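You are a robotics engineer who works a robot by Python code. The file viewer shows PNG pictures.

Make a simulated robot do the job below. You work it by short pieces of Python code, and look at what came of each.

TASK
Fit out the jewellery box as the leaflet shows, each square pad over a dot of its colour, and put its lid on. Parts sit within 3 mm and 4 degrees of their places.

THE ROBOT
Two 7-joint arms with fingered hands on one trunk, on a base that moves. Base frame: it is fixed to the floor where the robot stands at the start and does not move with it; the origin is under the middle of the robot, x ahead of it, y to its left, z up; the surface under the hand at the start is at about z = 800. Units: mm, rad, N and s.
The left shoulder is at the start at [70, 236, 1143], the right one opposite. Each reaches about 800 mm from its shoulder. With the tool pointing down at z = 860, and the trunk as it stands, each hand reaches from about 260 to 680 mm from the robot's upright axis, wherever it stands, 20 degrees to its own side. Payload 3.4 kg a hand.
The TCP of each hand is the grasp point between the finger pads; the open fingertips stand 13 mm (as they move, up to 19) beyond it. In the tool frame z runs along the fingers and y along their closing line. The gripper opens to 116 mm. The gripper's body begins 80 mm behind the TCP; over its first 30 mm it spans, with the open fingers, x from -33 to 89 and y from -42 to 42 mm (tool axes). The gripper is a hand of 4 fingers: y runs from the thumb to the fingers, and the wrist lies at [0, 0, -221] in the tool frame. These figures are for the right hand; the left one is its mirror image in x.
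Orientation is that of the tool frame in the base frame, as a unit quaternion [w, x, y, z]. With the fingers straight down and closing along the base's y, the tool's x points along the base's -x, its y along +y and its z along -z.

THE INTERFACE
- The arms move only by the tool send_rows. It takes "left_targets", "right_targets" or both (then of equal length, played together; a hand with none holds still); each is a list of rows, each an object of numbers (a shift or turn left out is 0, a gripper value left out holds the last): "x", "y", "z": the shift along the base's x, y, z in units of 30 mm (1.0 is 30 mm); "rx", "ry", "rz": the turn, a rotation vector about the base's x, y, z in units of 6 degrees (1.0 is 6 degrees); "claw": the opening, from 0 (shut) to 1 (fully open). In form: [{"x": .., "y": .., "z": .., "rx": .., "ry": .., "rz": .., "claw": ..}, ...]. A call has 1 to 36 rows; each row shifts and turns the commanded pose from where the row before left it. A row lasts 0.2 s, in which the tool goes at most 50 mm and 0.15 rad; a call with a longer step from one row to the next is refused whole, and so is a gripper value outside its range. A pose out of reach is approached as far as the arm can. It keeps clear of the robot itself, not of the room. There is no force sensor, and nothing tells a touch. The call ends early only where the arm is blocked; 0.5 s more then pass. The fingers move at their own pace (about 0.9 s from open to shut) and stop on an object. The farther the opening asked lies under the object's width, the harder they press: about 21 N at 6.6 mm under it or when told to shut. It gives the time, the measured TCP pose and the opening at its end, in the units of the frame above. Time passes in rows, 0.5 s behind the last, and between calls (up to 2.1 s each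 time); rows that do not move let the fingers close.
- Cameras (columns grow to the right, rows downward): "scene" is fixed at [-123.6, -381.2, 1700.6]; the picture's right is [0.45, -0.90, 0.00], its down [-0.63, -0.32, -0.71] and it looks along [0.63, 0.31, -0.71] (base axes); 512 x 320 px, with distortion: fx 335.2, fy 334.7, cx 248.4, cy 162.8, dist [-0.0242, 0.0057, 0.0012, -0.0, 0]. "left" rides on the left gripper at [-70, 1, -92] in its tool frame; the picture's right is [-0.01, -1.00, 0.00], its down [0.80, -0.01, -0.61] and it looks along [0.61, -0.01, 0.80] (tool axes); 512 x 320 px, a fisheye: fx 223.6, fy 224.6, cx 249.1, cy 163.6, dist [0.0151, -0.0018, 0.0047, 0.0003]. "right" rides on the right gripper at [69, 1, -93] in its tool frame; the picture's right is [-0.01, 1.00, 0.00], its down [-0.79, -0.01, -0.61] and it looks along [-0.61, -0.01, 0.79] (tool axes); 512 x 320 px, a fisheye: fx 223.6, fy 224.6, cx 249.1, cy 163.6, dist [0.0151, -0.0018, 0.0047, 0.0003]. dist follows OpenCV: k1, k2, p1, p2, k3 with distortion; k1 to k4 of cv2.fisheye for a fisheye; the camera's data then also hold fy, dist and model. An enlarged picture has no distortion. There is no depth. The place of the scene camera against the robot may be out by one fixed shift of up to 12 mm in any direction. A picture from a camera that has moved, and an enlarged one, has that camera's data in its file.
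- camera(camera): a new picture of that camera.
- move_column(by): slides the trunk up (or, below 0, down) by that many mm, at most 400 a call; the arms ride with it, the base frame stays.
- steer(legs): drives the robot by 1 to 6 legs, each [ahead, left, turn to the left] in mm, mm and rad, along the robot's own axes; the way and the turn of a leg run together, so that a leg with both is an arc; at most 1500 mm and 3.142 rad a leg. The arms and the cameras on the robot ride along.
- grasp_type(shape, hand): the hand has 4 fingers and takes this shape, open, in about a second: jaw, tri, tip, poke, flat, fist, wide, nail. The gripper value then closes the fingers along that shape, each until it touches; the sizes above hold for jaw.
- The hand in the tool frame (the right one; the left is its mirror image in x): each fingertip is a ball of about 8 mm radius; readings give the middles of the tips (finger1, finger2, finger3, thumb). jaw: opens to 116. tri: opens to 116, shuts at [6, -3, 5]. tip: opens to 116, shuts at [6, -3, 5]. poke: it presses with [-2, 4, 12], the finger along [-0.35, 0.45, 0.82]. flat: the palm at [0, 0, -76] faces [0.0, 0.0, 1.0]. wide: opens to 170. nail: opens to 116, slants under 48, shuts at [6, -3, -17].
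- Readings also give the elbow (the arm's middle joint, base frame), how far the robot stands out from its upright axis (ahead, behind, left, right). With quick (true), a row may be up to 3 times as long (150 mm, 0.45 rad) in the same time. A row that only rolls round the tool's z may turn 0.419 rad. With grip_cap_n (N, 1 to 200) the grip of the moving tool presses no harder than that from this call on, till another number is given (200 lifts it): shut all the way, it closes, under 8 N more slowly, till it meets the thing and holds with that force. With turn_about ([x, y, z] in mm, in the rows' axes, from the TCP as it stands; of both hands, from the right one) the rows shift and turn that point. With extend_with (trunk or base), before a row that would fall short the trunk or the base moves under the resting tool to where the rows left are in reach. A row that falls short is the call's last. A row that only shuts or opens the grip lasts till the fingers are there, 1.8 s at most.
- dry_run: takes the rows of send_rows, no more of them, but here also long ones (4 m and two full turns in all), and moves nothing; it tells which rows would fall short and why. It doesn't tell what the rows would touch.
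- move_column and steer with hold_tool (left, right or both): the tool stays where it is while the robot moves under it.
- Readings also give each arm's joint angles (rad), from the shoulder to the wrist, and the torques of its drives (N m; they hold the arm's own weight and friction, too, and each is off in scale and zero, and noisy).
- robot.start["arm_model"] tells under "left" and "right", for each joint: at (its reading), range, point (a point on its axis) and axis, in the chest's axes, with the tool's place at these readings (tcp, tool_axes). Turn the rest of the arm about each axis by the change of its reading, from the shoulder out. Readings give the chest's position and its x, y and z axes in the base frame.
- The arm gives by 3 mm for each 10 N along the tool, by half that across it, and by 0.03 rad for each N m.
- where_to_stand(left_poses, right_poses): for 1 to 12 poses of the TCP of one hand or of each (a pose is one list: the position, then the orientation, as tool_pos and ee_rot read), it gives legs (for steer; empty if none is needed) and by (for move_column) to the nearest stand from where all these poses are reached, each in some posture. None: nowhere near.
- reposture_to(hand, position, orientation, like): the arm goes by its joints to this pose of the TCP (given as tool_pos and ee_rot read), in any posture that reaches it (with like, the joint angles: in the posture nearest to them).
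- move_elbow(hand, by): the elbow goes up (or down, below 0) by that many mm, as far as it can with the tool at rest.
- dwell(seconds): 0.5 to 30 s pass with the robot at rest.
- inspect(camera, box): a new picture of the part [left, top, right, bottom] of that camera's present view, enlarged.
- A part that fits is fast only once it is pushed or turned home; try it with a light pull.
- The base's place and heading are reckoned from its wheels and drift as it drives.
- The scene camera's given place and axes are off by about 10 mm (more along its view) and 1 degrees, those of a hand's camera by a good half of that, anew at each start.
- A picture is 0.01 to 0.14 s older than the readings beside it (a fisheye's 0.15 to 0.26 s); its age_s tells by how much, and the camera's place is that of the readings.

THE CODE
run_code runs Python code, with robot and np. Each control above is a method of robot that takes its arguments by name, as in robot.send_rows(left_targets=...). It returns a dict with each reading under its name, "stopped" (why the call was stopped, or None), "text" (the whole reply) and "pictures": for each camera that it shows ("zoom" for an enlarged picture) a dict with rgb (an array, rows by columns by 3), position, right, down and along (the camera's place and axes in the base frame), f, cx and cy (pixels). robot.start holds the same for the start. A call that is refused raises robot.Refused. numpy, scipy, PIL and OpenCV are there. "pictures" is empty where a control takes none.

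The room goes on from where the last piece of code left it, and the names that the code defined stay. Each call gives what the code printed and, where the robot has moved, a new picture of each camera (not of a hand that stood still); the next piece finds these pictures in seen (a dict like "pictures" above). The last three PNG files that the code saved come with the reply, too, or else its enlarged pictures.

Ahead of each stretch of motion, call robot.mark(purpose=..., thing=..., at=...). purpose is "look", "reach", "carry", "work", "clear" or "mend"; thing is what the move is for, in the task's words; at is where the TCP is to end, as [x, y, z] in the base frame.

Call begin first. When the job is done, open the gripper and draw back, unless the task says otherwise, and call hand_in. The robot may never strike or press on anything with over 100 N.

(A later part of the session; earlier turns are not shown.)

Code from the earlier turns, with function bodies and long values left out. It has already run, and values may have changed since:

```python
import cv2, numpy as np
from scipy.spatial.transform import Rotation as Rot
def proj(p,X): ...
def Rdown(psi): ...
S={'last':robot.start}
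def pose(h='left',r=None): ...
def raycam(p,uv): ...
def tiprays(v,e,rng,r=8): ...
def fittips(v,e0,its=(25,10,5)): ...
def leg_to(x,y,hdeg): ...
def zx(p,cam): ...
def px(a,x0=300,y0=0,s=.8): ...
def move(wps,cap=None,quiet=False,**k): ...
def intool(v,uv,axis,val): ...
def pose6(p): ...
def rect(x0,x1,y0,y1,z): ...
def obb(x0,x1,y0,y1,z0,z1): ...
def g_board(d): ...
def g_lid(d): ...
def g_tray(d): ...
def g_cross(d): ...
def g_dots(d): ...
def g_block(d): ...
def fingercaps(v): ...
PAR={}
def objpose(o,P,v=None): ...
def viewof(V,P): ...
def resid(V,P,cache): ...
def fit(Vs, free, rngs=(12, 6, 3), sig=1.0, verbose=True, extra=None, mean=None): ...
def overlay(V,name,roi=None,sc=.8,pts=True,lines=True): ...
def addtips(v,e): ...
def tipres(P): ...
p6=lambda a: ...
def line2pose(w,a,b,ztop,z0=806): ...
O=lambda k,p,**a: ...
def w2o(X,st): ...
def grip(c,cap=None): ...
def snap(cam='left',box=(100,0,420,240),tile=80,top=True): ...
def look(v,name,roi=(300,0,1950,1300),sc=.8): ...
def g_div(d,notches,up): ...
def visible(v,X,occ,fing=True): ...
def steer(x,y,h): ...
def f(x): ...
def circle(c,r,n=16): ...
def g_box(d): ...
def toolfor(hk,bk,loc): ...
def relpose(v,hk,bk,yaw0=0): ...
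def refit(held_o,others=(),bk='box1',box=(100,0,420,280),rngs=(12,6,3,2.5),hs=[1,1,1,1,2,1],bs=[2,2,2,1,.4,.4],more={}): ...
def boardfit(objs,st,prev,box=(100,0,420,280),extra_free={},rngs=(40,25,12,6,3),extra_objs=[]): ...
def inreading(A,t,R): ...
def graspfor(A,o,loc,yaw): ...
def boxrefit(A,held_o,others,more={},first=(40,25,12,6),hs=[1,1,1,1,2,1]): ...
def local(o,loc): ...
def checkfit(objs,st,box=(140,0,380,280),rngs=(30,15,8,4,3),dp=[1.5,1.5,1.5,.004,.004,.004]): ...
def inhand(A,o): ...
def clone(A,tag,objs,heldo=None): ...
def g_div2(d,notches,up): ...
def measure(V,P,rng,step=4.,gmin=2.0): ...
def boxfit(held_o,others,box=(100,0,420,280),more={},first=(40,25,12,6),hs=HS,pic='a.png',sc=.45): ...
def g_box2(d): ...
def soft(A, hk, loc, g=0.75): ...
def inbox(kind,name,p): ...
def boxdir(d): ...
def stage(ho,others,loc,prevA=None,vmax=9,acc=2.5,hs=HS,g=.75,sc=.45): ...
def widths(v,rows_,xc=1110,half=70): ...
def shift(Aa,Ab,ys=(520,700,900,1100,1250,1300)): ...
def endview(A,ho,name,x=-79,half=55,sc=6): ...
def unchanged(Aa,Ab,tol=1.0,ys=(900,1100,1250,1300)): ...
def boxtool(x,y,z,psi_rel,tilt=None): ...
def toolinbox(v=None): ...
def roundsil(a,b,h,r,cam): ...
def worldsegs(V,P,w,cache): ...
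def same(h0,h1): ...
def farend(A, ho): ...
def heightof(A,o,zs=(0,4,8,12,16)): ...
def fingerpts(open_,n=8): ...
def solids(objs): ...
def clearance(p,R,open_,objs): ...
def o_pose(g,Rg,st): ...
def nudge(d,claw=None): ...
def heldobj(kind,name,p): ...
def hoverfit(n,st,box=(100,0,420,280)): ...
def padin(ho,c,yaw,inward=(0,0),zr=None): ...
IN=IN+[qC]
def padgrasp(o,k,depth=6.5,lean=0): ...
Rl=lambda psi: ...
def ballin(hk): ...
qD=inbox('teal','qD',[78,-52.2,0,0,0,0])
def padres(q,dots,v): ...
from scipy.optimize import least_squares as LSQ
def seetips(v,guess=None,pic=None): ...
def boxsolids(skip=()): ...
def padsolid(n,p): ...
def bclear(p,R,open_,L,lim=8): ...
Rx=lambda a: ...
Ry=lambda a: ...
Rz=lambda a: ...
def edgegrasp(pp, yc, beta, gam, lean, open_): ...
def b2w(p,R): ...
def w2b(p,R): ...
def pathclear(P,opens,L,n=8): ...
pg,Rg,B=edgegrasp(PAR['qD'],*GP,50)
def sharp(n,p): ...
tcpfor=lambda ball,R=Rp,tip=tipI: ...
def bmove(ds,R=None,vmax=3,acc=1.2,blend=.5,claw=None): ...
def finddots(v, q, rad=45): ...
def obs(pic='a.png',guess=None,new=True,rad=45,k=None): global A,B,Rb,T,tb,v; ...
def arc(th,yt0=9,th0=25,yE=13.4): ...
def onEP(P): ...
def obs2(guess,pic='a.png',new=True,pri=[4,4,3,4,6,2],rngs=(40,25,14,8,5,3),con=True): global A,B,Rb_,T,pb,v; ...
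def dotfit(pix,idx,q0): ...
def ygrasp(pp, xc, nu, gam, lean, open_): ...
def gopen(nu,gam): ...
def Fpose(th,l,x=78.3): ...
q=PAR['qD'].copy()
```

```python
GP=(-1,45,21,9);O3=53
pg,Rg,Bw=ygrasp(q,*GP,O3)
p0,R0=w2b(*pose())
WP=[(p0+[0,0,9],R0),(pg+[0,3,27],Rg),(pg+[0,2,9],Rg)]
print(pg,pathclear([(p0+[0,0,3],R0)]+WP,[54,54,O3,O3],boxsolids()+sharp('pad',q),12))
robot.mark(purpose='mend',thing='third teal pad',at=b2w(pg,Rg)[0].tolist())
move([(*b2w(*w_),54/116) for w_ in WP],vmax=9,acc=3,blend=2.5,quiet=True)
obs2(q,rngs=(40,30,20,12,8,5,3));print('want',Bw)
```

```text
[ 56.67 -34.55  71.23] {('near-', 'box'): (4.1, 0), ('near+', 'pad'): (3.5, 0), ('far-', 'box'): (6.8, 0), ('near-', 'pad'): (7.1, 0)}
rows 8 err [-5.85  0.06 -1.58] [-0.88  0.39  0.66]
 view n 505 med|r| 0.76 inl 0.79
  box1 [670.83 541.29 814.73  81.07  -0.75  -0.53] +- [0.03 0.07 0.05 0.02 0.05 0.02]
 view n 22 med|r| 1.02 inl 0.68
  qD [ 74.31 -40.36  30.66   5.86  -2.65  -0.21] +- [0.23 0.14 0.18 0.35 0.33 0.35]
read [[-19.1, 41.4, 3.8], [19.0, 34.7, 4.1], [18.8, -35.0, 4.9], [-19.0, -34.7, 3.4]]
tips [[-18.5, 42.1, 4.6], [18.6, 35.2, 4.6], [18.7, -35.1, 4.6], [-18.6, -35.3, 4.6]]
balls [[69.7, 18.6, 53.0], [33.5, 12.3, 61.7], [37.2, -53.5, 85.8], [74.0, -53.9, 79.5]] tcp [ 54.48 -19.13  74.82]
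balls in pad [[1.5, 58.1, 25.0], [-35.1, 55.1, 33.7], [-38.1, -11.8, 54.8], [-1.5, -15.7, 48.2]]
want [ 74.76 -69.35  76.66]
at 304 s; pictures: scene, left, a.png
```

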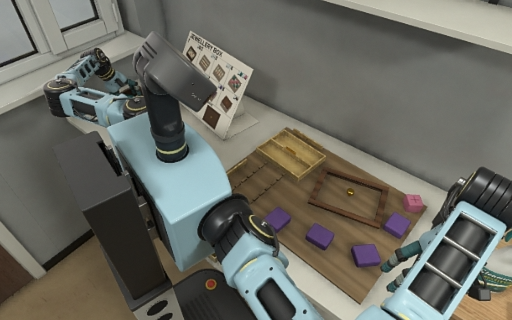

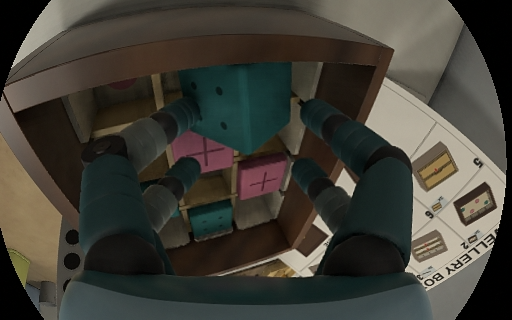

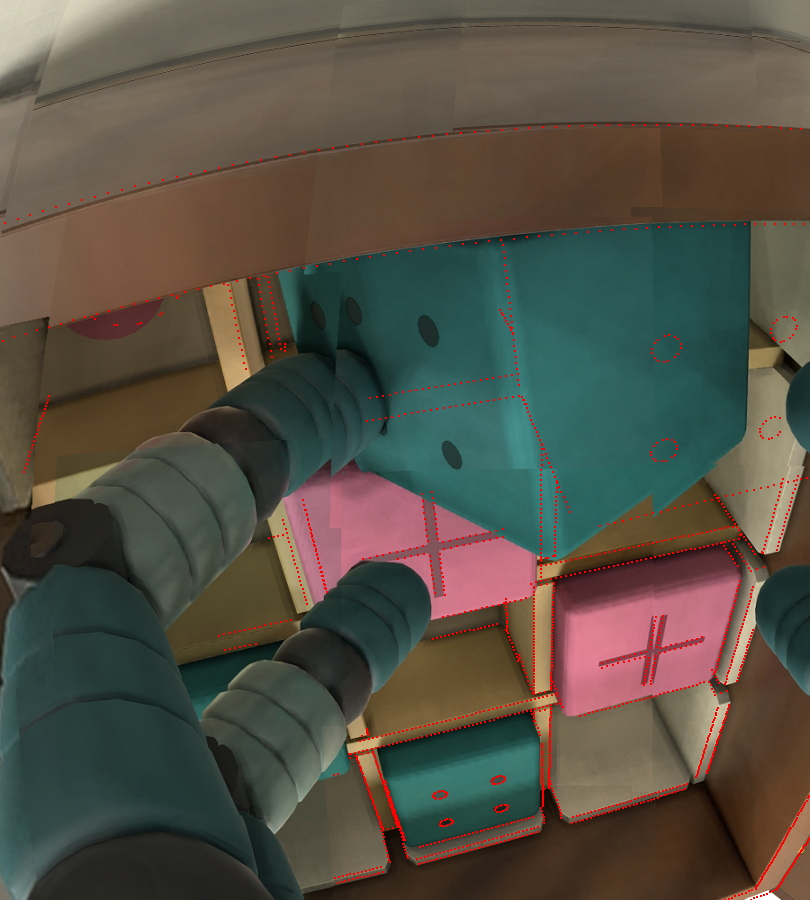

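```python
print(S['last']['text'][:420])
A=boxfit(None,IN,pic=None);v=A['v'];overlay(A,'a.png',roi=(300,0,1950,1400),sc=.65,lines=False);look(v,'b.png',roi=(600,400,1400,950),sc=1.2)
T=seetips(v);pb,Rb_=w2b(v['tp'],v['tR']);print(T,T@Rb_.T+pb,pb)
```

```text
clock: 303.5
left_tool_pos: [697.1, 591.6, 890.3]
left_ee_rot: [0.058, -0.645, 0.737, -0.191]
left_grip_width: 55.8
left_shape: jaw
left_fingertips: [[-19.1, 41.4, 3.8], [19.0, 34.7, 4.1], [18.8, -35.0, 4.9], [-19.0, -34.7, 3.4]]
left_joint angles: [1.59, 2.227, -1.724, 1.299, -1.185, 1.241, -0.688]
left_joint torques: [0.19, -5.06, 5.91, 2.62, 1.51, -2.11, -0.22]
left_elbow: [370.8, 475.2, 1131.0]
right_tool_pos: [2
 view n 579 med|r| 0.62 inl 0.83
  box1 [672.61 539.28 813.57  80.    -0.03   0.06] +- [0.02 0.04 0.03 0.02 0.04 0.02]
[[-15.1   39.36   4.59]
 [ 18.63  35.17   4.6 ]
 [ 18.76 -35.08   4.6 ]
 [-18.64 -35.27   4.61]] [[ 67.25  20.11  56.12]
 [ 34.24  15.83  62.99]
 [ 38.91 -49.64  88.04]
 [ 75.84 -49.4   82.12]] [ 55.7  -15.07  76.78]
at 304 s; pictures: a.png, b.png
```

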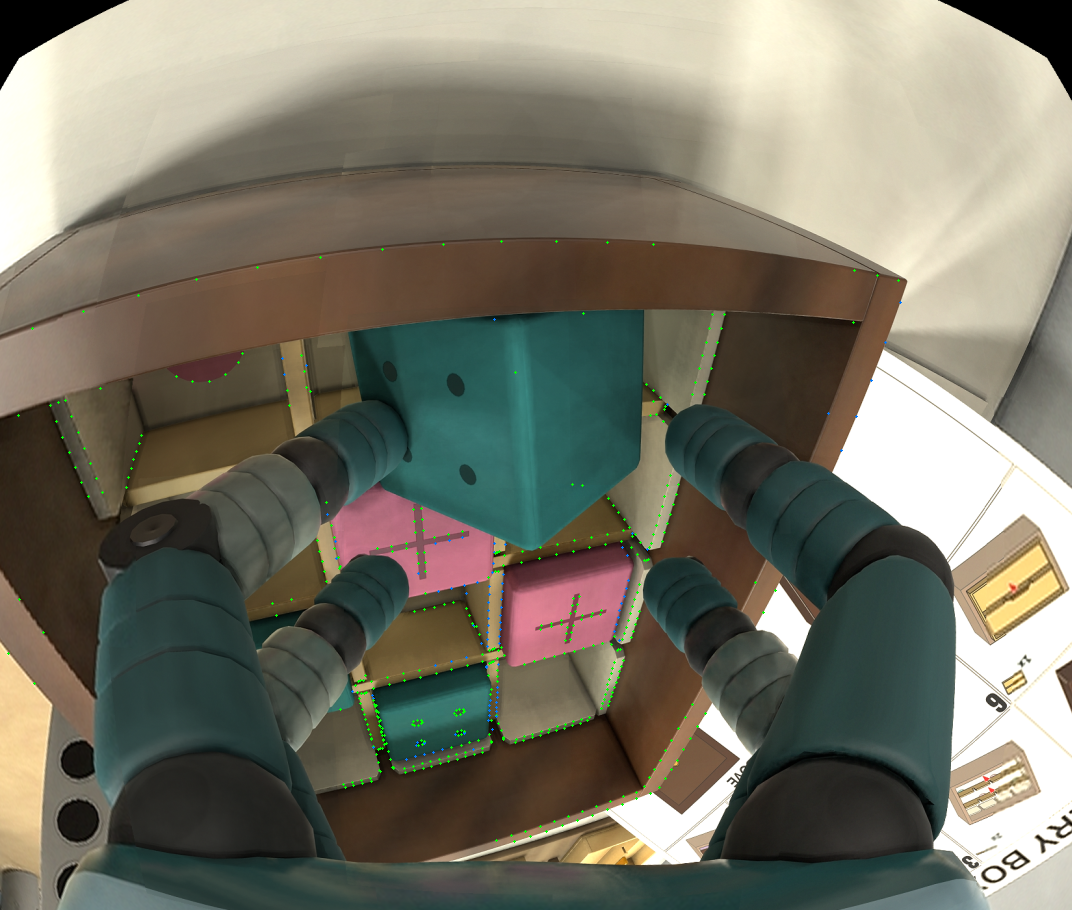

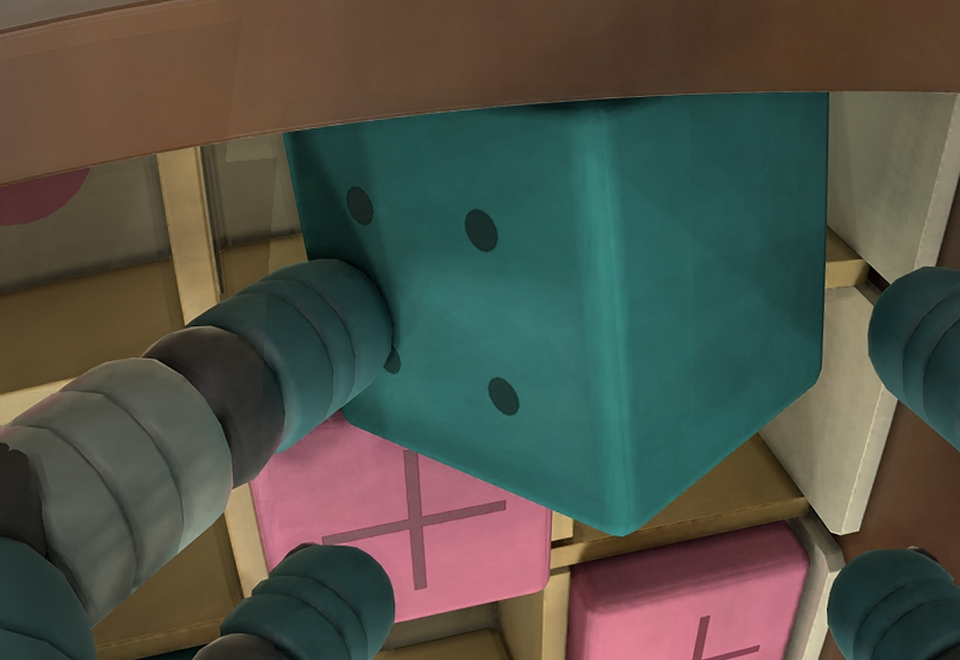

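```python
pix=px([[481,230],[503.5,396],[359.5,206]],600,400,1.2)
tb,Rb=pose6(PAR['box1']);D=np.array([[8.74*a,8.74*b,41] for a,b in [(1,-1),(-1,-1),(1,1)]]);q0=np.array([75,-34,48,0,-55,0.])
def f(q):
    t,R=pose6(q);return np.r_[(proj(v,(D@R.T+t)@Rb.T+tb)-pix).ravel(),(q-q0)/[5,10,10,5,15,3]]
r=LSQ(f,q0);print(r.x,r.fun[:6])
obs2(r.x,new=False,rngs=(30,20,12,8,5,3),con=False,pri=[6,6,6,6,6,6])
t,R=pose6(PAR['qD'])
for c in [(0,22.7,0),(0,-22.7,0),(0,22.7,41),(0,-22.7,41),(-22.7,22.7,0),(22.7,22.7,0),(0,0,20.5)]: print(c,t+R@np.array(c))
```

```text
[ 78.43 -33.1   45.03   5.27 -58.31   8.41] [ 0.12  0.46  0.01 -0.18 -0.15 -0.31]
 view n 61 med|r| 0.40 inl 0.95
  qD [ 78.62 -33.36  45.36   5.4  -58.86   8.43] +- [0.16 0.07 0.11 0.14 0.12 0.21]
read [[-19.1, 41.4, 3.8], [19.0, 34.7, 4.1], [18.8, -35.0, 4.9], [-19.0, -34.7, 3.4]]
tips [[-15.1, 39.4, 4.6], [18.6, 35.2, 4.6], [18.8, -35.1, 4.6], [-18.6, -35.3, 4.6]]
balls [[67.2, 20.1, 56.1], [34.2, 15.8, 63.0], [38.9, -49.6, 88.0], [75.8, -49.4, 82.1]] tcp [ 55.7  -15.07  76.78]
balls in pad [[-7.8, 19.8, 51.5], [-41.7, 17.5, 51.5], [-46.9, -37.4, 8.1], [-9.6, -38.7, 5.0]]
(0, 22.7, 0) [ 74.68 -21.94  26.14]
(0, -22.7, 0) [ 82.56 -44.78  64.58]
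(0, 22.7, 41) [74.47 13.29 47.12]
(0, -22.7, 41) [82.36 -9.55 85.55]
(-22.7, 22.7, 0) [ 52.32 -24.05  29.47]
(22.7, 22.7, 0) [ 97.03 -19.83  22.81]
(0, 0, 20.5) [ 78.52 -15.75  55.85]
at 304 s; pictures: a.png
```

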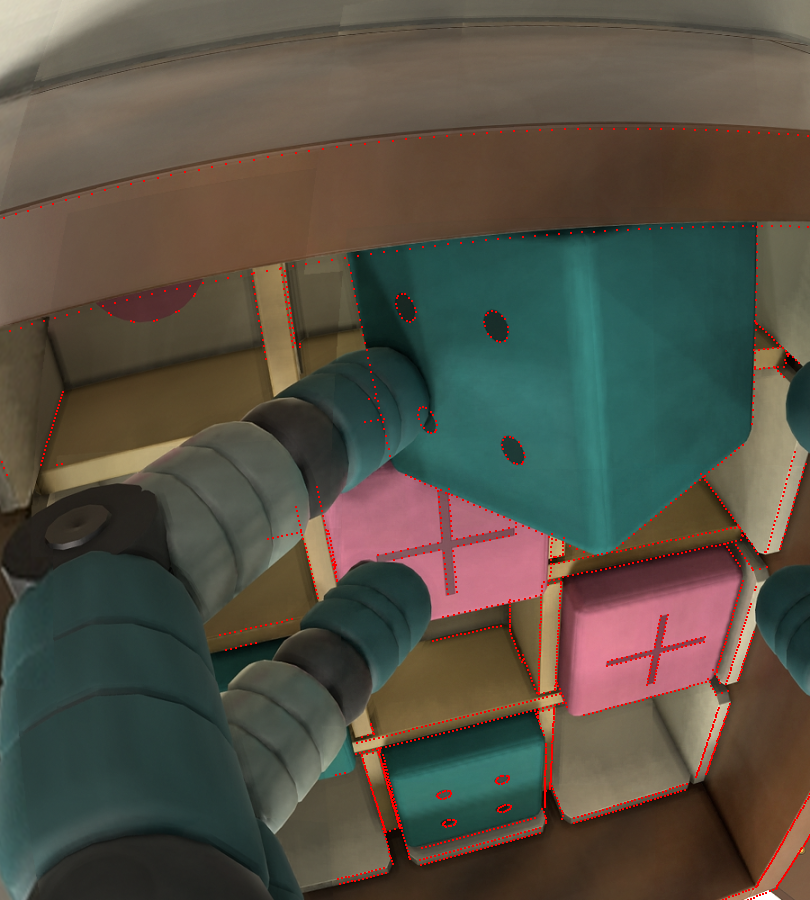

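```python
BOXOLD=np.array([663.69,539.54,811.5,82.65,-.19,-.05])
S['last']=robot.dwell(seconds=.5);print(S['last']['text'][:380])
obs2(PAR['qD'].copy(),new=True,rngs=(30,20,12,8,5,3),con=False,pri=[6,6,6,6,6,6])
t0,Rb0=pose6(BOXOLD);print('tcp in old box frame',Rb0.T@(pose()[0]-t0),'cmd',[54.39,-33.12,74.95])
t,R=pose6(PAR['qD']);print('T by reading in pad',R.T@(pb+Rb_@v['tips'][0]-t))
```

```text
clock: 304.7
left_tool_pos: [699.3, 590.5, 889.0]
left_ee_rot: [0.059, -0.644, 0.738, -0.195]
left_grip_width: 52.7
left_shape: jaw
left_fingertips: [[-19.2, 30.6, 6.1], [19.0, 34.7, 4.1], [18.8, -35.0, 4.9], [-19.0, -34.7, 3.4]]
left_joint angles: [1.597, 2.229, -1.73, 1.299, -1.182, 1.236, -0.696]
left_joint torques: [-0.65, -4.49, 5.89, 1.51, 1.13, -1.45, -0.15]
left_elbow: 
 view n 593 med|r| 0.67 inl 0.79
  box1 [675.46 538.02 812.72  79.58  -0.31   0.27] +- [0.02 0.04 0.03 0.02 0.04 0.02]
 view n 57 med|r| 0.42 inl 0.95
  qD [ 78.48 -33.28  45.5    5.37 -59.1    8.41] +- [0.17 0.08 0.12 0.15 0.13 0.22]
read [[-19.2, 30.6, 6.1], [19.0, 34.7, 4.1], [18.8, -35.0, 4.9], [-19.0, -34.7, 3.4]]
tips [[-18.8, 30.6, 4.6], [18.7, 35.2, 4.6], [18.8, -35.1, 4.6], [-18.6, -35.3, 4.6]]
balls [[71.2, 12.7, 58.3], [33.9, 16.4, 62.6], [38.9, -49.0, 87.8], [75.9, -48.6, 81.9]] tcp [ 55.57 -14.37  76.47]
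balls in pad [[-4.8, 13.4, 46.1], [-41.8, 18.0, 51.7], [-46.6, -36.9, 8.2], [-9.3, -38.1, 5.3]]
tcp in old box frame [ 55.16 -29.05  77.36] cmd [54.39, -33.12, 74.95]
T by reading in pad [-4.38 14.32 44.93]
at 305 s; pictures: scene, a.png
```

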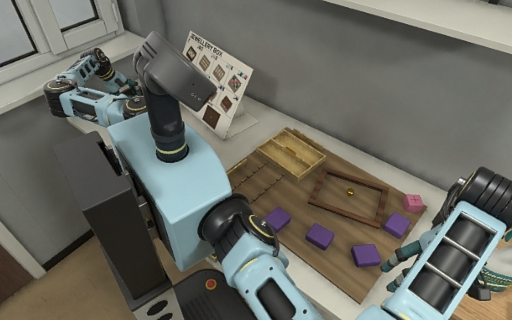

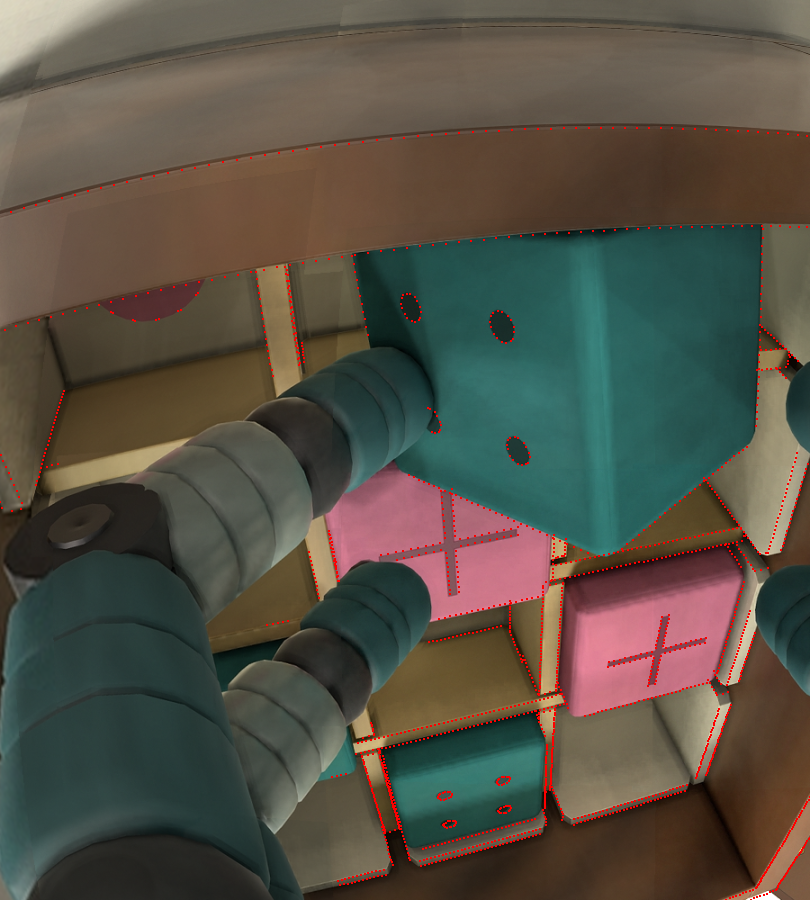

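```python
CB=np.array([70.2,12.9,54.2])   # commanded nominal place of the fingertip, box frame
def arcP(a,r): return np.array([70.2,-24+r*np.sin(np.radians(a)),30+r*np.cos(np.radians(a))])
W=[arcP(54,46),arcP(49,46.6),arcP(43,46.7),arcP(37,46.7),arcP(32.5,46.7)];print(np.round(W,1))
robot.mark(purpose='mend',thing='third teal pad',at=(pose()[0]+boxdir(W[-1]-CB)).tolist())
bmove([w_-CB for w_ in W],vmax=4,acc=2,blend=.6);CB=W[-1]
S['last']=robot.dwell(seconds=.5);print(S['last']['left_joint torques'])
obs2([79,-39,39.5,8,-30,4],rngs=(60,40,30,20,12,8,5,3),con=False,pri=[6,6,6,6,6,6])
```

```text
[[70.2 13.2 57. ]
 [70.2 11.2 60.6]
 [70.2  7.8 64.2]
 [70.2  4.1 67.3]
 [70.2  1.1 69.4]]
rows 7 err [ 1.79  1.14 -1.19] [ 0.01 -0.35 -0.21]
[-1.55, -2.58, 5.42, 1.33, 0.79, -0.65, -0.04]
 view n 601 med|r| 0.62 inl 0.84
  box1 [674.93 539.9  812.21  79.53  -0.37  -0.04] +- [0.02 0.04 0.04 0.02 0.05 0.02]
 view n 60 med|r| 0.38 inl 1.00
  qD [ 77.93 -38.61  40.51   7.97 -36.05   5.78] +- [0.22 0.1  0.16 0.15 0.13 0.24]
read [[-18.8, 34.9, 4.5], [19.0, 34.7, 4.1], [18.8, -35.0, 4.9], [-19.0, -34.7, 3.4]]
tips [[-18.8, 34.9, 4.6], [18.7, 35.2, 4.6], [18.8, -35.1, 4.6], [-18.6, -35.3, 4.6]]
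balls [[71.1, 2.0, 70.7], [34.1, 1.9, 76.7], [38.9, -63.5, 102.2], [75.8, -63.2, 96.2]] tcp [ 55.64 -28.93  90.67]
balls in pad [[-4.2, 15.7, 48.5], [-41.2, 18.4, 53.2], [-48.1, -49.1, 34.9], [-11.1, -51.8, 30.2]]
at 307 s; pictures: scene, left, a.png
```

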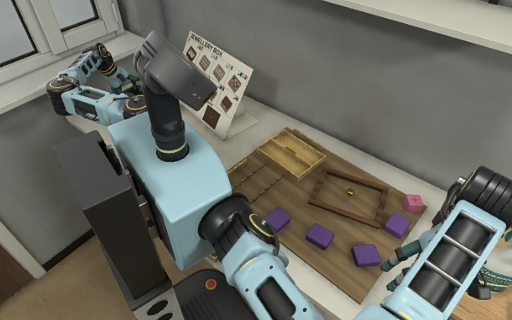

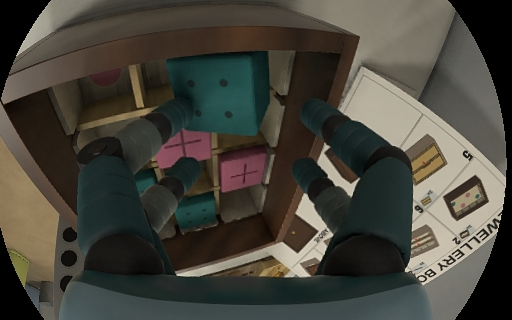

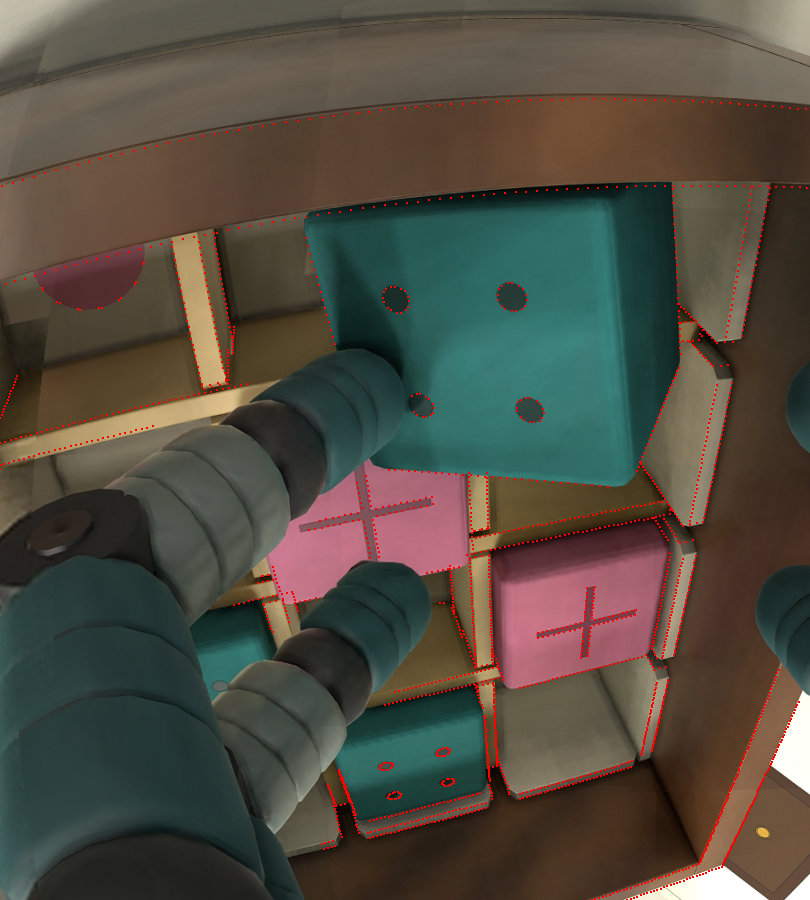

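```python
t,R=pose6(PAR['qD']);P0=np.array([0,-24,30.])
print('P in pad',[np.round(R.T@(np.array([x,-24,30])-t),1) for x in (54,75,96)])
for d in (0,10,14,16,18,20,25,36):
    Rd=Rx(d);c=lambda p:np.round(P0+Rd@(t+R@np.array(p)-P0),1)
    e=Rot.from_matrix(Rd@R).as_euler('ZYX',degrees=True)
    print(d,'(+,-,0)',c([22.7,-22.7,0]),'(-,-,0)',c([-22.7,-22.7,0]),'(+,-,41)',c([22.7,-22.7,41]),'(+,+,0)',c([22.7,22.7,0]),'(-,+,0)',c([-22.7,22.7,0]),'com',c([0,0,20.5]),np.round(e,1))
```

```text
P in pad [array([-20.5,  21.8,   0.3]), array([ 0.2, 18.2,  0.2]), array([20.9, 14.6,  0.2])]
0 (+,-,0) [104.2 -53.5  51.5] (-,-,0) [ 59.4 -59.7  56.1] (+,-,41) [104.1 -29.1  84.5] (+,+,0) [ 96.4 -17.5  24.9] (-,+,0) [ 51.7 -23.8  29.5] com [ 77.9 -26.4  57. ] [  8.    5.8 -36.1]
10 (+,-,0) [104.2 -56.8  46.1] (-,-,0) [ 59.4 -63.7  49.5] (+,-,41) [104.1 -38.5  82.8] (+,+,0) [ 96.4 -16.7  26.1] (-,+,0) [ 51.7 -23.7  29.6] com [ 77.9 -31.1  56.2] [  8.8   4.3 -26.1]
14 (+,-,0) [104.2 -57.8  43.7] (-,-,0) [ 59.4 -65.   46.7] (+,-,41) [104.1 -42.1  81.6] (+,+,0) [ 96.4 -16.5  26.7] (-,+,0) [ 51.7 -23.6  29.6] com [ 77.9 -32.9  55.6] [  9.1   3.7 -22.2]
16 (+,-,0) [104.2 -58.3  42.6] (-,-,0) [ 59.4 -65.5  45.2] (+,-,41) [104.1 -43.9  81. ] (+,+,0) [ 96.4 -16.3  26.9] (-,+,0) [ 51.7 -23.6  29.6] com [ 77.9 -33.8  55.3] [  9.2   3.4 -20.2]
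18 (+,-,0) [104.2 -58.7  41.4] (-,-,0) [ 59.4 -66.   43.8] (+,-,41) [104.1 -45.7  80.2] (+,+,0) [ 96.4 -16.2  27.2] (-,+,0) [ 51.7 -23.6  29.6] com [ 77.9 -34.7  54.9] [  9.4   3.  -18.2]
20 (+,-,0) [104.2 -59.   40.1] (-,-,0) [ 59.4 -66.5  42.3] (+,-,41) [104.1 -47.4  79.5] (+,+,0) [ 96.4 -16.1  27.5] (-,+,0) [ 51.7 -23.6  29.6] com [ 77.9 -35.5  54.5] [  9.5   2.7 -16.2]
25 (+,-,0) [104.2 -59.8  37. ] (-,-,0) [ 59.4 -67.4  38.5] (+,-,41) [104.1 -51.7  77.2] (+,+,0) [ 96.4 -16.   28.2] (-,+,0) [ 51.7 -23.6  29.7] com [ 77.9 -37.6  53.4] [  9.7   1.9 -11.3]
36 (+,-,0) [104.2 -60.5  30.1] (-,-,0) [ 59.4 -68.2  30.1] (+,-,41) [104.1 -60.2  71.1] (+,+,0) [ 96.4 -15.8  29.7] (-,+,0) [ 51.7 -23.5  29.7] com [ 77.9 -41.8  50.4] [ 9.8  0.  -0.5]
at 307 s; pictures: none, as the robot has not moved
```

```python
Rd=Rx(13.7);e=Rot.from_matrix(Rd@R).as_euler('ZYX',degrees=True);qn=np.r_[P0+Rd@(t-P0),e[0],e[2],e[1]];print(qn)
def fgrasp(pp,xc,depth,gam,lean,up=0):
    t,R=pose6(pp);Rl=Rx(-gam)@Ry(lean)@Rdown(180)
    return t+R@(np.array([xc,0,41-depth+up])-Rl@np.array([-18.7,0,4.6])),R@Rl
W=[arcP(28,46.8),arcP(24,47),arcP(21.5,47.6),arcP(21,51),arcP(21,58)]
p0,R0=w2b(*pose());off=CB-B[0]   # commanded minus actual
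WP=[(p0+w_-CB,R0) for w_ in W]
ph,Rh=fgrasp(qn,0,5.5,0,5,up=22);pl,_=fgrasp(qn,0,5.5,0,5,up=12);WP+=[(ph-off,Rh),(pl-off,Rh)]
Lq=boxsolids()+sharp('pad',qn)
print(pathclear([(w_[0]+off,w_[1]) for w_ in WP[4:]],[54]*3,Lq,12));print(bclear(*fgrasp(qn,0,5.5,0,5),54,Lq))
for th,l in [(-22,5),(-24,6),(-26,7)]:
    pp,sl,zo=Fpose(th,l);p_,R_=fgrasp(pp,0,5.5,0,5);print(th,round(sl,1),round(zo,1),bclear(p_,R_,[45.4,39],boxsolids()),bclear(p_,R_,54,boxsolids()))
```

```text
[ 77.93 -40.68  36.75   9.1  -22.46   3.73]
{('near-', 'pad'): (5.9, 0), ('near+', 'pad'): (5.9, 0)}
{('near-', 'pad'): (4.3, 0), ('near+', 'pad'): (4.3, 0)}
-22 2.6 42.4 {('near-', 'box'): (1.9, 2), ('far-', 'box'): (6.0, 2)} {('near-', 'box'): (-1.3, 1), ('far-', 'box'): (0.1, 1), ('far+', 'qB'): (7.5, 0)}
-24 2.7 43.0 {('near-', 'box'): (3.5, 2), ('far-', 'box'): (7.6, 2)} {('near-', 'box'): (0.2, 1), ('far-', 'box'): (1.7, 1), ('far+', 'qB'): (5.7, 0)}
-26 2.7 43.6 {('near-', 'box'): (5.1, 2), ('far+', 'qB'): (7.2, 0)} {('near-', 'box'): (1.7, 1), ('far-', 'box'): (3.2, 0), ('far+', 'qB'): (3.9, 0)}
at 307 s; pictures: none, as the robot has not moved
```

```python
robot.mark(purpose='mend',thing='third teal pad',at=b2w(*fgrasp(qn,0,5.5,0,5))[0].tolist())
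move([b2w(*w_) for w_ in WP[:5]],vmax=4,acc=2,blend=.6,quiet=True)
obs2(qn,rngs=(40,30,20,12,8,5,3),con=False,pri=[4,4,4,4,4,4])
```

```text
rows 6 err [ 4.06 -1.42 -1.29] [-0.18 -0.31  0.  ]
 view n 562 med|r| 0.63 inl 0.86
  box1 [676.19 538.48 812.53  79.58  -0.34  -0.16] +- [0.03 0.05 0.04 0.02 0.06 0.03]
 view n 14 med|r| 0.44 inl 0.79
  qD [ 78.32 -39.53  38.     5.66 -20.54   4.92] +- [1.26 0.84 1.02 0.53 1.34 1.34]
read [[-18.7, 35.0, 4.3], [19.0, 34.7, 4.1], [18.8, -35.0, 4.9], [-19.0, -34.7, 3.4]]
tips [[-18.7, 34.7, 4.6], [18.8, 35.1, 4.6], [18.7, -35.1, 4.6], [-18.6, -35.2, 4.6]]
balls [[71.7, -5.4, 83.6], [34.7, -5.3, 89.7], [39.7, -70.4, 115.5], [76.5, -70.2, 109.3]] tcp [ 56.33 -35.97 103.69]
balls in pad [[-7.2, 16.6, 54.4], [-44.3, 19.1, 58.5], [-48.0, -51.0, 59.5], [-11.0, -53.2, 55.5]]
at 309 s; pictures: scene, left, a.png
```

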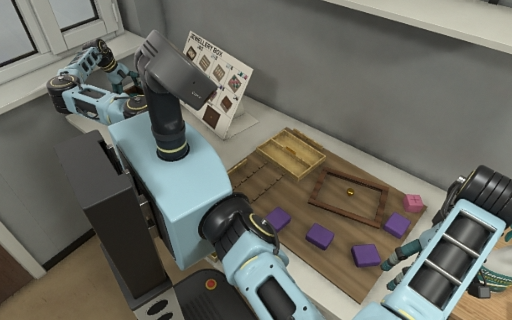

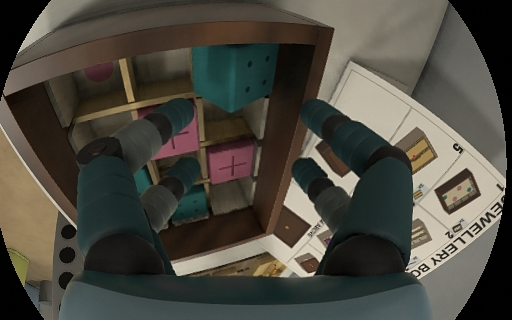

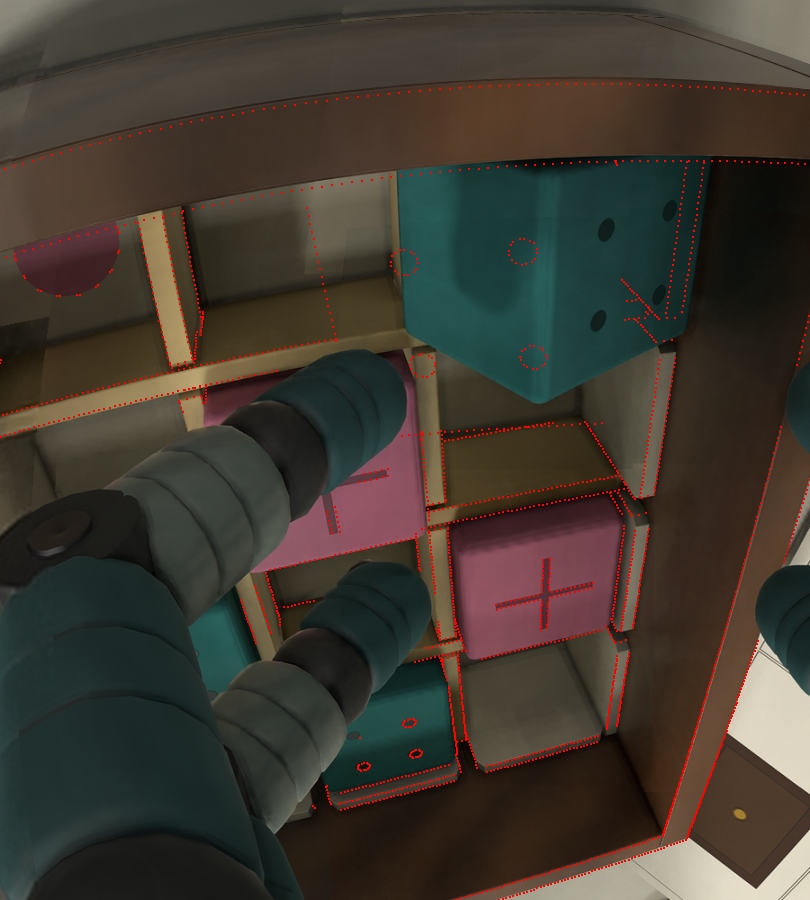

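```python
A=boxfit(None,IN+[dict(qD,occ=True)],pic=None);v=A['v']
q=dotfit(px([[606,229.5],[598.5,320],[669.5,210.5],[658.5,295]],450,230,.9),[(1,1),(-1,1),(1,-1),(-1,-1)],np.array([78,-41,24,0,25,0.]))
obs2(q,new=False,rngs=(12,8,5,3),con=False,pri=[1,3,3,2,4,2])
t,R=pose6(PAR['qD'])
for c in [(0,22.7,0),(0,-22.7,0),(0,22.7,41),(0,-22.7,41)]: print(c,t+R@np.array(c))
```

```text
view n 564 med|r| 0.62 inl 0.86
  box1 [676.2  538.5  812.54  79.58  -0.35  -0.16] +- [0.03 0.05 0.04 0.02 0.06 0.03]
[ 77.7  -40.05  24.28  -0.15  27.11   0.22] [ 0.31 -0.07 -0.43  0.39  0.09  0.01  0.08 -0.34 -0.14  0.21]
 view n 65 med|r| 0.43 inl 1.00
  qD [ 77.74 -39.87  24.06  -0.04  27.41  -0.02] +- [0.21 0.11 0.22 0.21 0.17 0.26]
read [[-18.7, 35.0, 4.3], [19.0, 34.7, 4.1], [18.8, -35.0, 4.9], [-19.0, -34.7, 3.4]]
tips [[-18.7, 34.7, 4.6], [18.8, 35.1, 4.6], [18.7, -35.1, 4.6], [-18.6, -35.2, 4.6]]
balls [[71.6, -5.4, 83.6], [34.7, -5.3, 89.7], [39.6, -70.4, 115.5], [76.4, -70.2, 109.3]] tcp [ 56.31 -35.98 103.68]
balls in pad [[-6.1, 58.0, 37.0], [-43.1, 60.9, 42.3], [-38.1, 15.0, 95.2], [-1.2, 12.3, 89.7]]
(0, 22.7, 0) [ 77.75 -19.72  34.51]
(0, -22.7, 0) [ 77.73 -60.02  13.61]
(0, 22.7, 41) [ 77.72 -38.6   70.91]
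(0, -22.7, 41) [ 77.7  -78.9   50.01]
at 309 s; pictures: a.png
```

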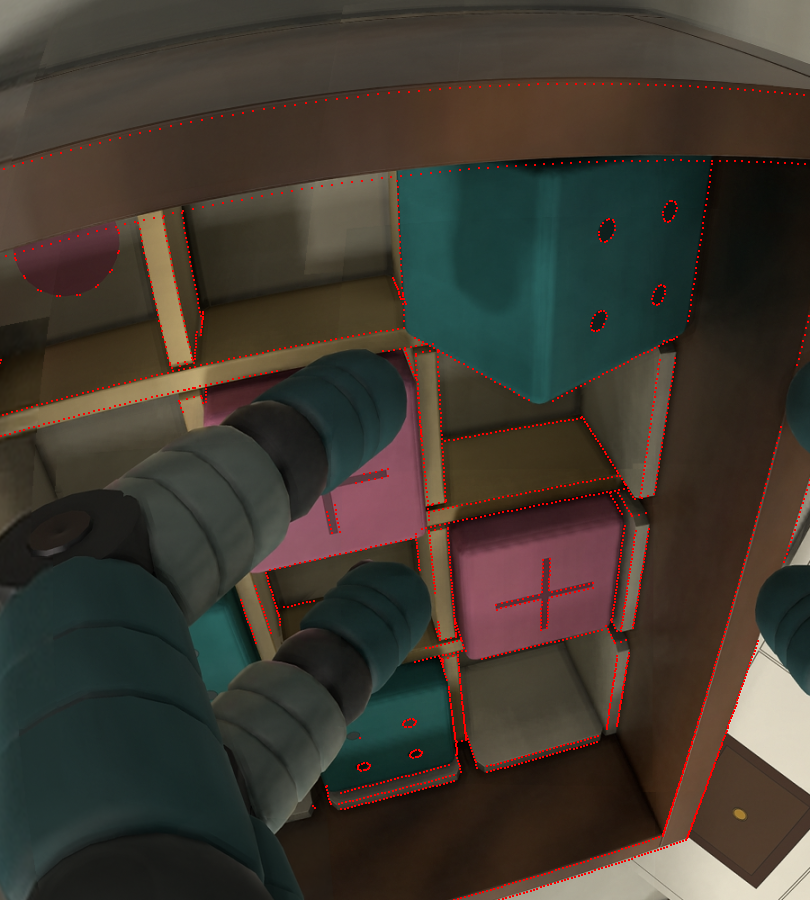

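```python
q=PAR['qD'].copy();t,R=pose6(q);Tc=t+R@np.array([12.5,17.5,49]);print(Tc)
Rg=Rx(-21)@Ry(9)@Rdown(180);tipT=np.array([-18.7,35.1,4.6])
WP=[(np.array([88,-40,85.])-Rg@tipT,Rg),(Tc+[-1,0,5]-Rg@tipT,Rg)]
print(pathclear([w2b(*pose())]+WP,[54]*3,boxsolids()+sharp('pad',q),10),bclear(Tc-Rg@tipT,Rg,54,boxsolids()+sharp('pad',q)))
robot.mark(purpose='mend',thing='third teal pad',at=b2w(Tc-Rg@tipT,Rg)[0].tolist())
move([b2w(*w_) for w_ in WP],vmax=10,acc=3,blend=2,quiet=True,cap=40)
obs2(q,rngs=(20,12,8,5,3),con=True,pri=[.7,2,2,1,3,1])
```

```text
[ 90.22 -46.91  75.62]
{('near+', 'pad'): (4.5, 0), ('near+', 'box'): (5.6, 3)} {('near+', 'box'): (3.3, 5), ('near+', 'pad'): (0.1, 0), ('far+', 'pad'): (4.2, 0)}
rows 7 err [-0.2  -0.5  -1.28] [-0.08  0.13  0.19]
 view n 457 med|r| 0.58 inl 0.83
  box1 [676.57 538.28 810.91  79.52  -0.19  -0.01] +- [0.04 0.07 0.05 0.03 0.06 0.03]
 view n 39 med|r| 0.48 inl 1.00
  qD [ 77.44 -39.91  24.31  -0.13  27.11  -0.23] +- [0.21 0.11 0.15 0.22 0.27 0.3 ]
read [[-18.7, 35.0, 4.3], [19.0, 34.7, 4.1], [18.8, -35.0, 4.9], [-19.0, -34.7, 3.4]]
tips [[-18.7, 35.1, 4.6], [18.7, 35.2, 4.6], [18.6, -35.1, 4.6], [-18.6, -35.3, 4.6]]
balls [[88.6, -46.0, 81.4], [51.6, -44.0, 86.8], [51.9, -109.5, 112.0], [88.8, -111.6, 106.6]] tcp [ 70.92 -76.14 100.92]
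balls in pad [[11.4, 20.6, 53.5], [-25.5, 24.8, 57.6], [-25.0, -22.0, 109.9], [11.8, -26.3, 105.9]]
at 311 s; pictures: scene, left, a.png
```

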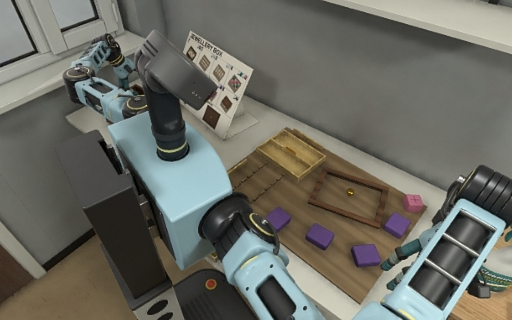

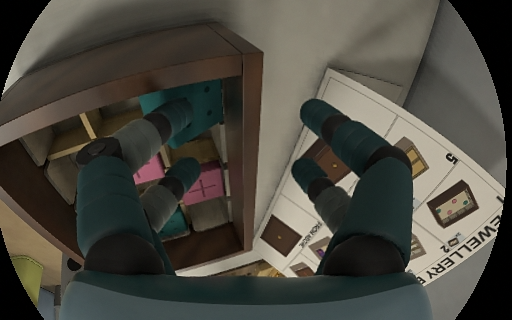

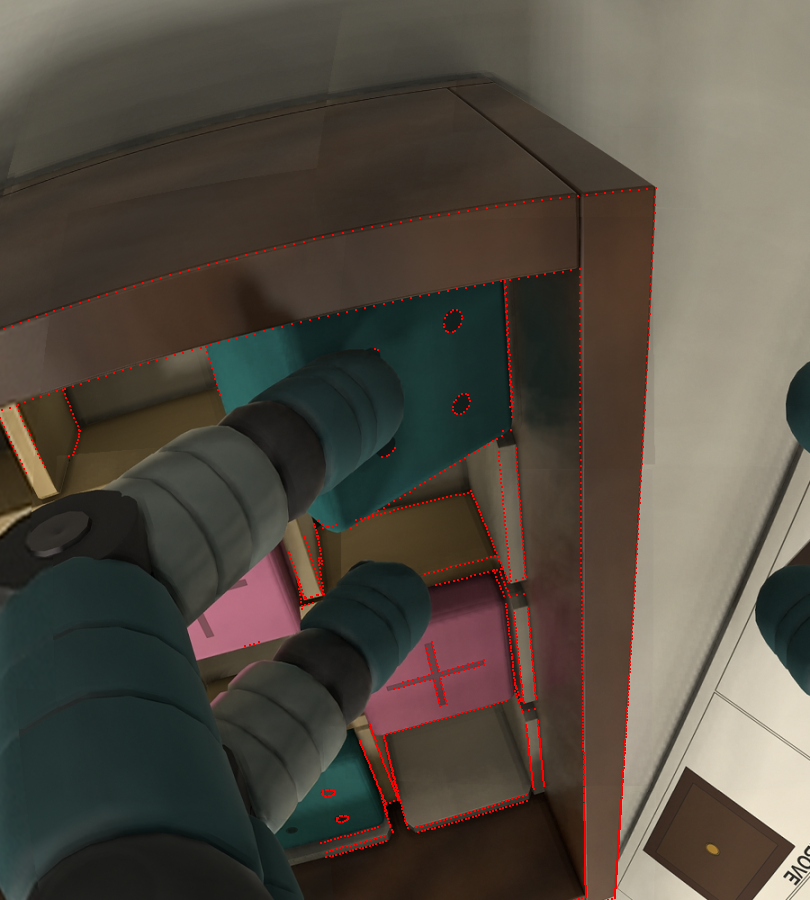

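```python
CB=B[0].copy();PRE=np.array([0,2.2])
W=[[90.3,*(arc(27.2,17,27.2,12.5)+[0,1.5])]]+[[90.3,*(arc(th,17,27.2,12.5)-PRE)] for th in (27.2,20,13,6,.01)]+[[90.3,-26,76.8]]
print(np.round(W,1))
bmove([np.array(w_)-CB for w_ in W],vmax=4,acc=1.5,blend=.6);CB=np.array(W[-1])
obs2([77.5,-41.4,30.1,0,-.3,0],rngs=(40,30,20,12,8,5,3));print('cmd',CB,S['last']['left_joint torques'])
```

```text
[[ 90.3 -47.3  77.1]
 [ 90.3 -47.3  73.4]
 [ 90.3 -42.4  75. ]
 [ 90.3 -37.5  76.1]
 [ 90.3 -32.5  76.7]
 [ 90.3 -28.2  76.8]
 [ 90.3 -26.   76.8]]
rows 10 err [-0.86 -0.24  3.66] [ 0.35  0.13 -0.03]
 view n 533 med|r| 0.45 inl 0.87
  box1 [675.21 539.06 812.91  79.44  -0.14   0.03] +- [0.03 0.06 0.04 0.02 0.06 0.02]
 view n 44 med|r| 0.38 inl 0.98
  qD [ 77.15 -41.14  30.41   0.37  -1.4   -0.21] +- [0.21 0.22 0.15 0.21 0.35 0.26]
read [[-19.5, 33.1, 3.8], [19.0, 34.7, 4.1], [18.8, -35.0, 4.9], [-19.0, -34.7, 3.4]]
tips [[-18.6, 33.3, 4.6], [18.7, 35.2, 4.6], [18.7, -35.1, 4.6], [-18.6, -35.3, 4.6]]
balls [[89.3, -28.1, 79.5], [52.5, -24.5, 84.0], [52.7, -90.1, 109.0], [89.6, -92.2, 103.9]] tcp [ 71.73 -56.64  98.19]
balls in pad [[12.4, 11.7, 49.3], [-24.3, 15.5, 54.1], [-24.5, -50.7, 77.5], [12.4, -52.9, 72.2]]
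cmd [ 90.3 -26.   76.8] [-2.41, -0.2, 3.37, -0.16, -0.06, 0.45, 0.1]
at 313 s; pictures: scene, left, a.png
```

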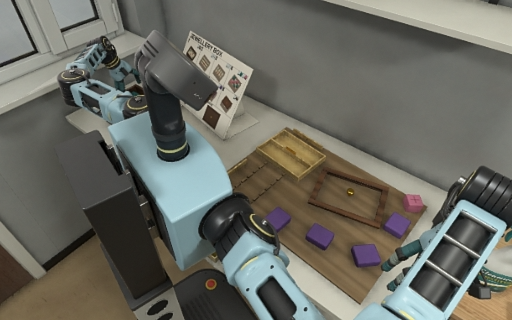

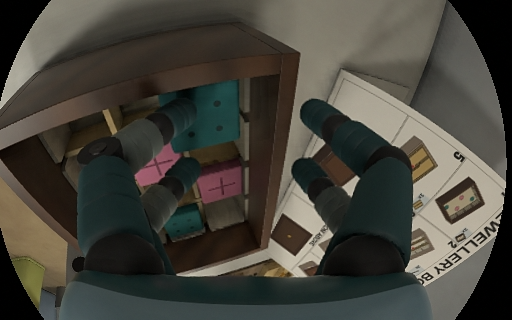

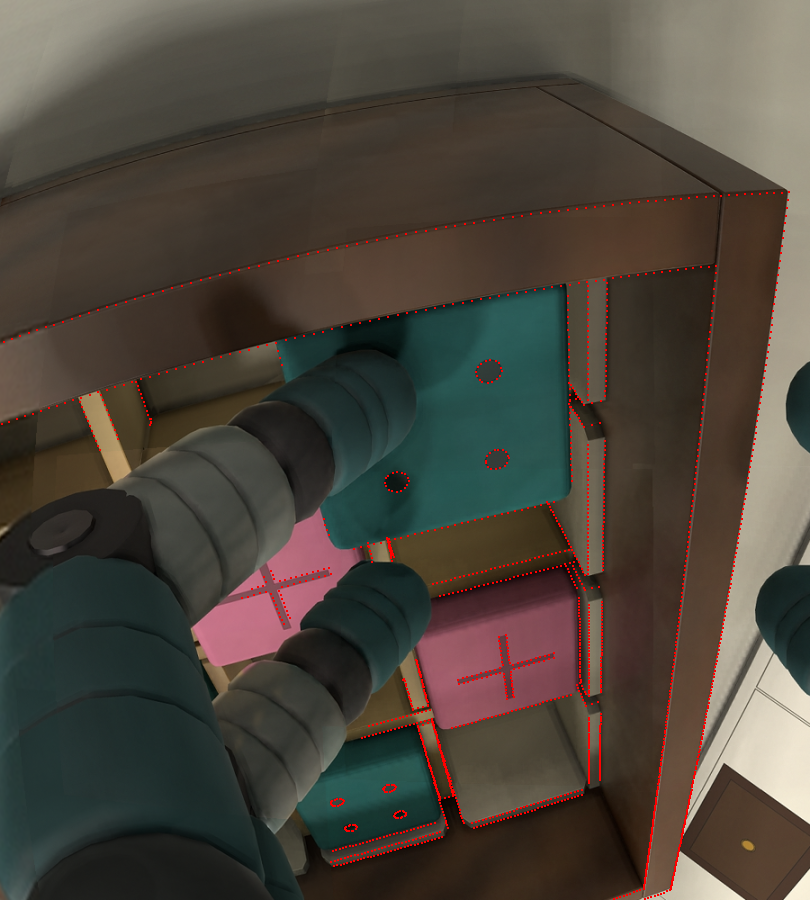

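```python
d=np.array([-8,.8,0]);bmove([d],vmax=3,acc=1.5,blend=.3);CB=CB+d
obs2([74.5,-41.2,30.1,0.4,-.5,0],rngs=(50,40,30,20,12,8,5,3));print('cmd',CB,S['last']['left_joint torques'])
```

```text
rows 4 err [-1.75  0.32  1.3 ] [ 0.42  0.04 -0.01]
 view n 564 med|r| 0.51 inl 0.89
  box1 [675.03 537.97 812.67  79.66  -0.25   0.05] +- [0.03 0.05 0.04 0.02 0.05 0.02]
 view n 49 med|r| 0.30 inl 0.96
  qD [ 75.99 -40.77  31.15   0.09  -3.89  -0.07] +- [0.19 0.23 0.14 0.19 0.35 0.24]
read [[-19.1, 37.1, 5.4], [19.0, 34.7, 4.1], [18.8, -35.0, 4.9], [-19.0, -34.7, 3.4]]
tips [[-18.8, 36.5, 4.6], [18.7, 35.2, 4.6], [18.7, -35.1, 4.6], [-18.6, -35.3, 4.6]]
balls [[82.7, -22.9, 80.0], [45.6, -22.2, 85.4], [45.3, -87.9, 110.2], [82.2, -90.1, 105.4]] tcp [ 64.59 -54.47  99.66]
balls in pad [[6.8, 14.5, 50.0], [-30.3, 14.9, 55.5], [-30.7, -52.3, 75.7], [6.3, -54.2, 70.7]]
cmd [ 82.3 -25.2  76.8] [-1.96, -1.28, 2.47, 0.83, 0.34, 0.7, 0.16]
at 314 s; pictures: scene, left, a.png
```

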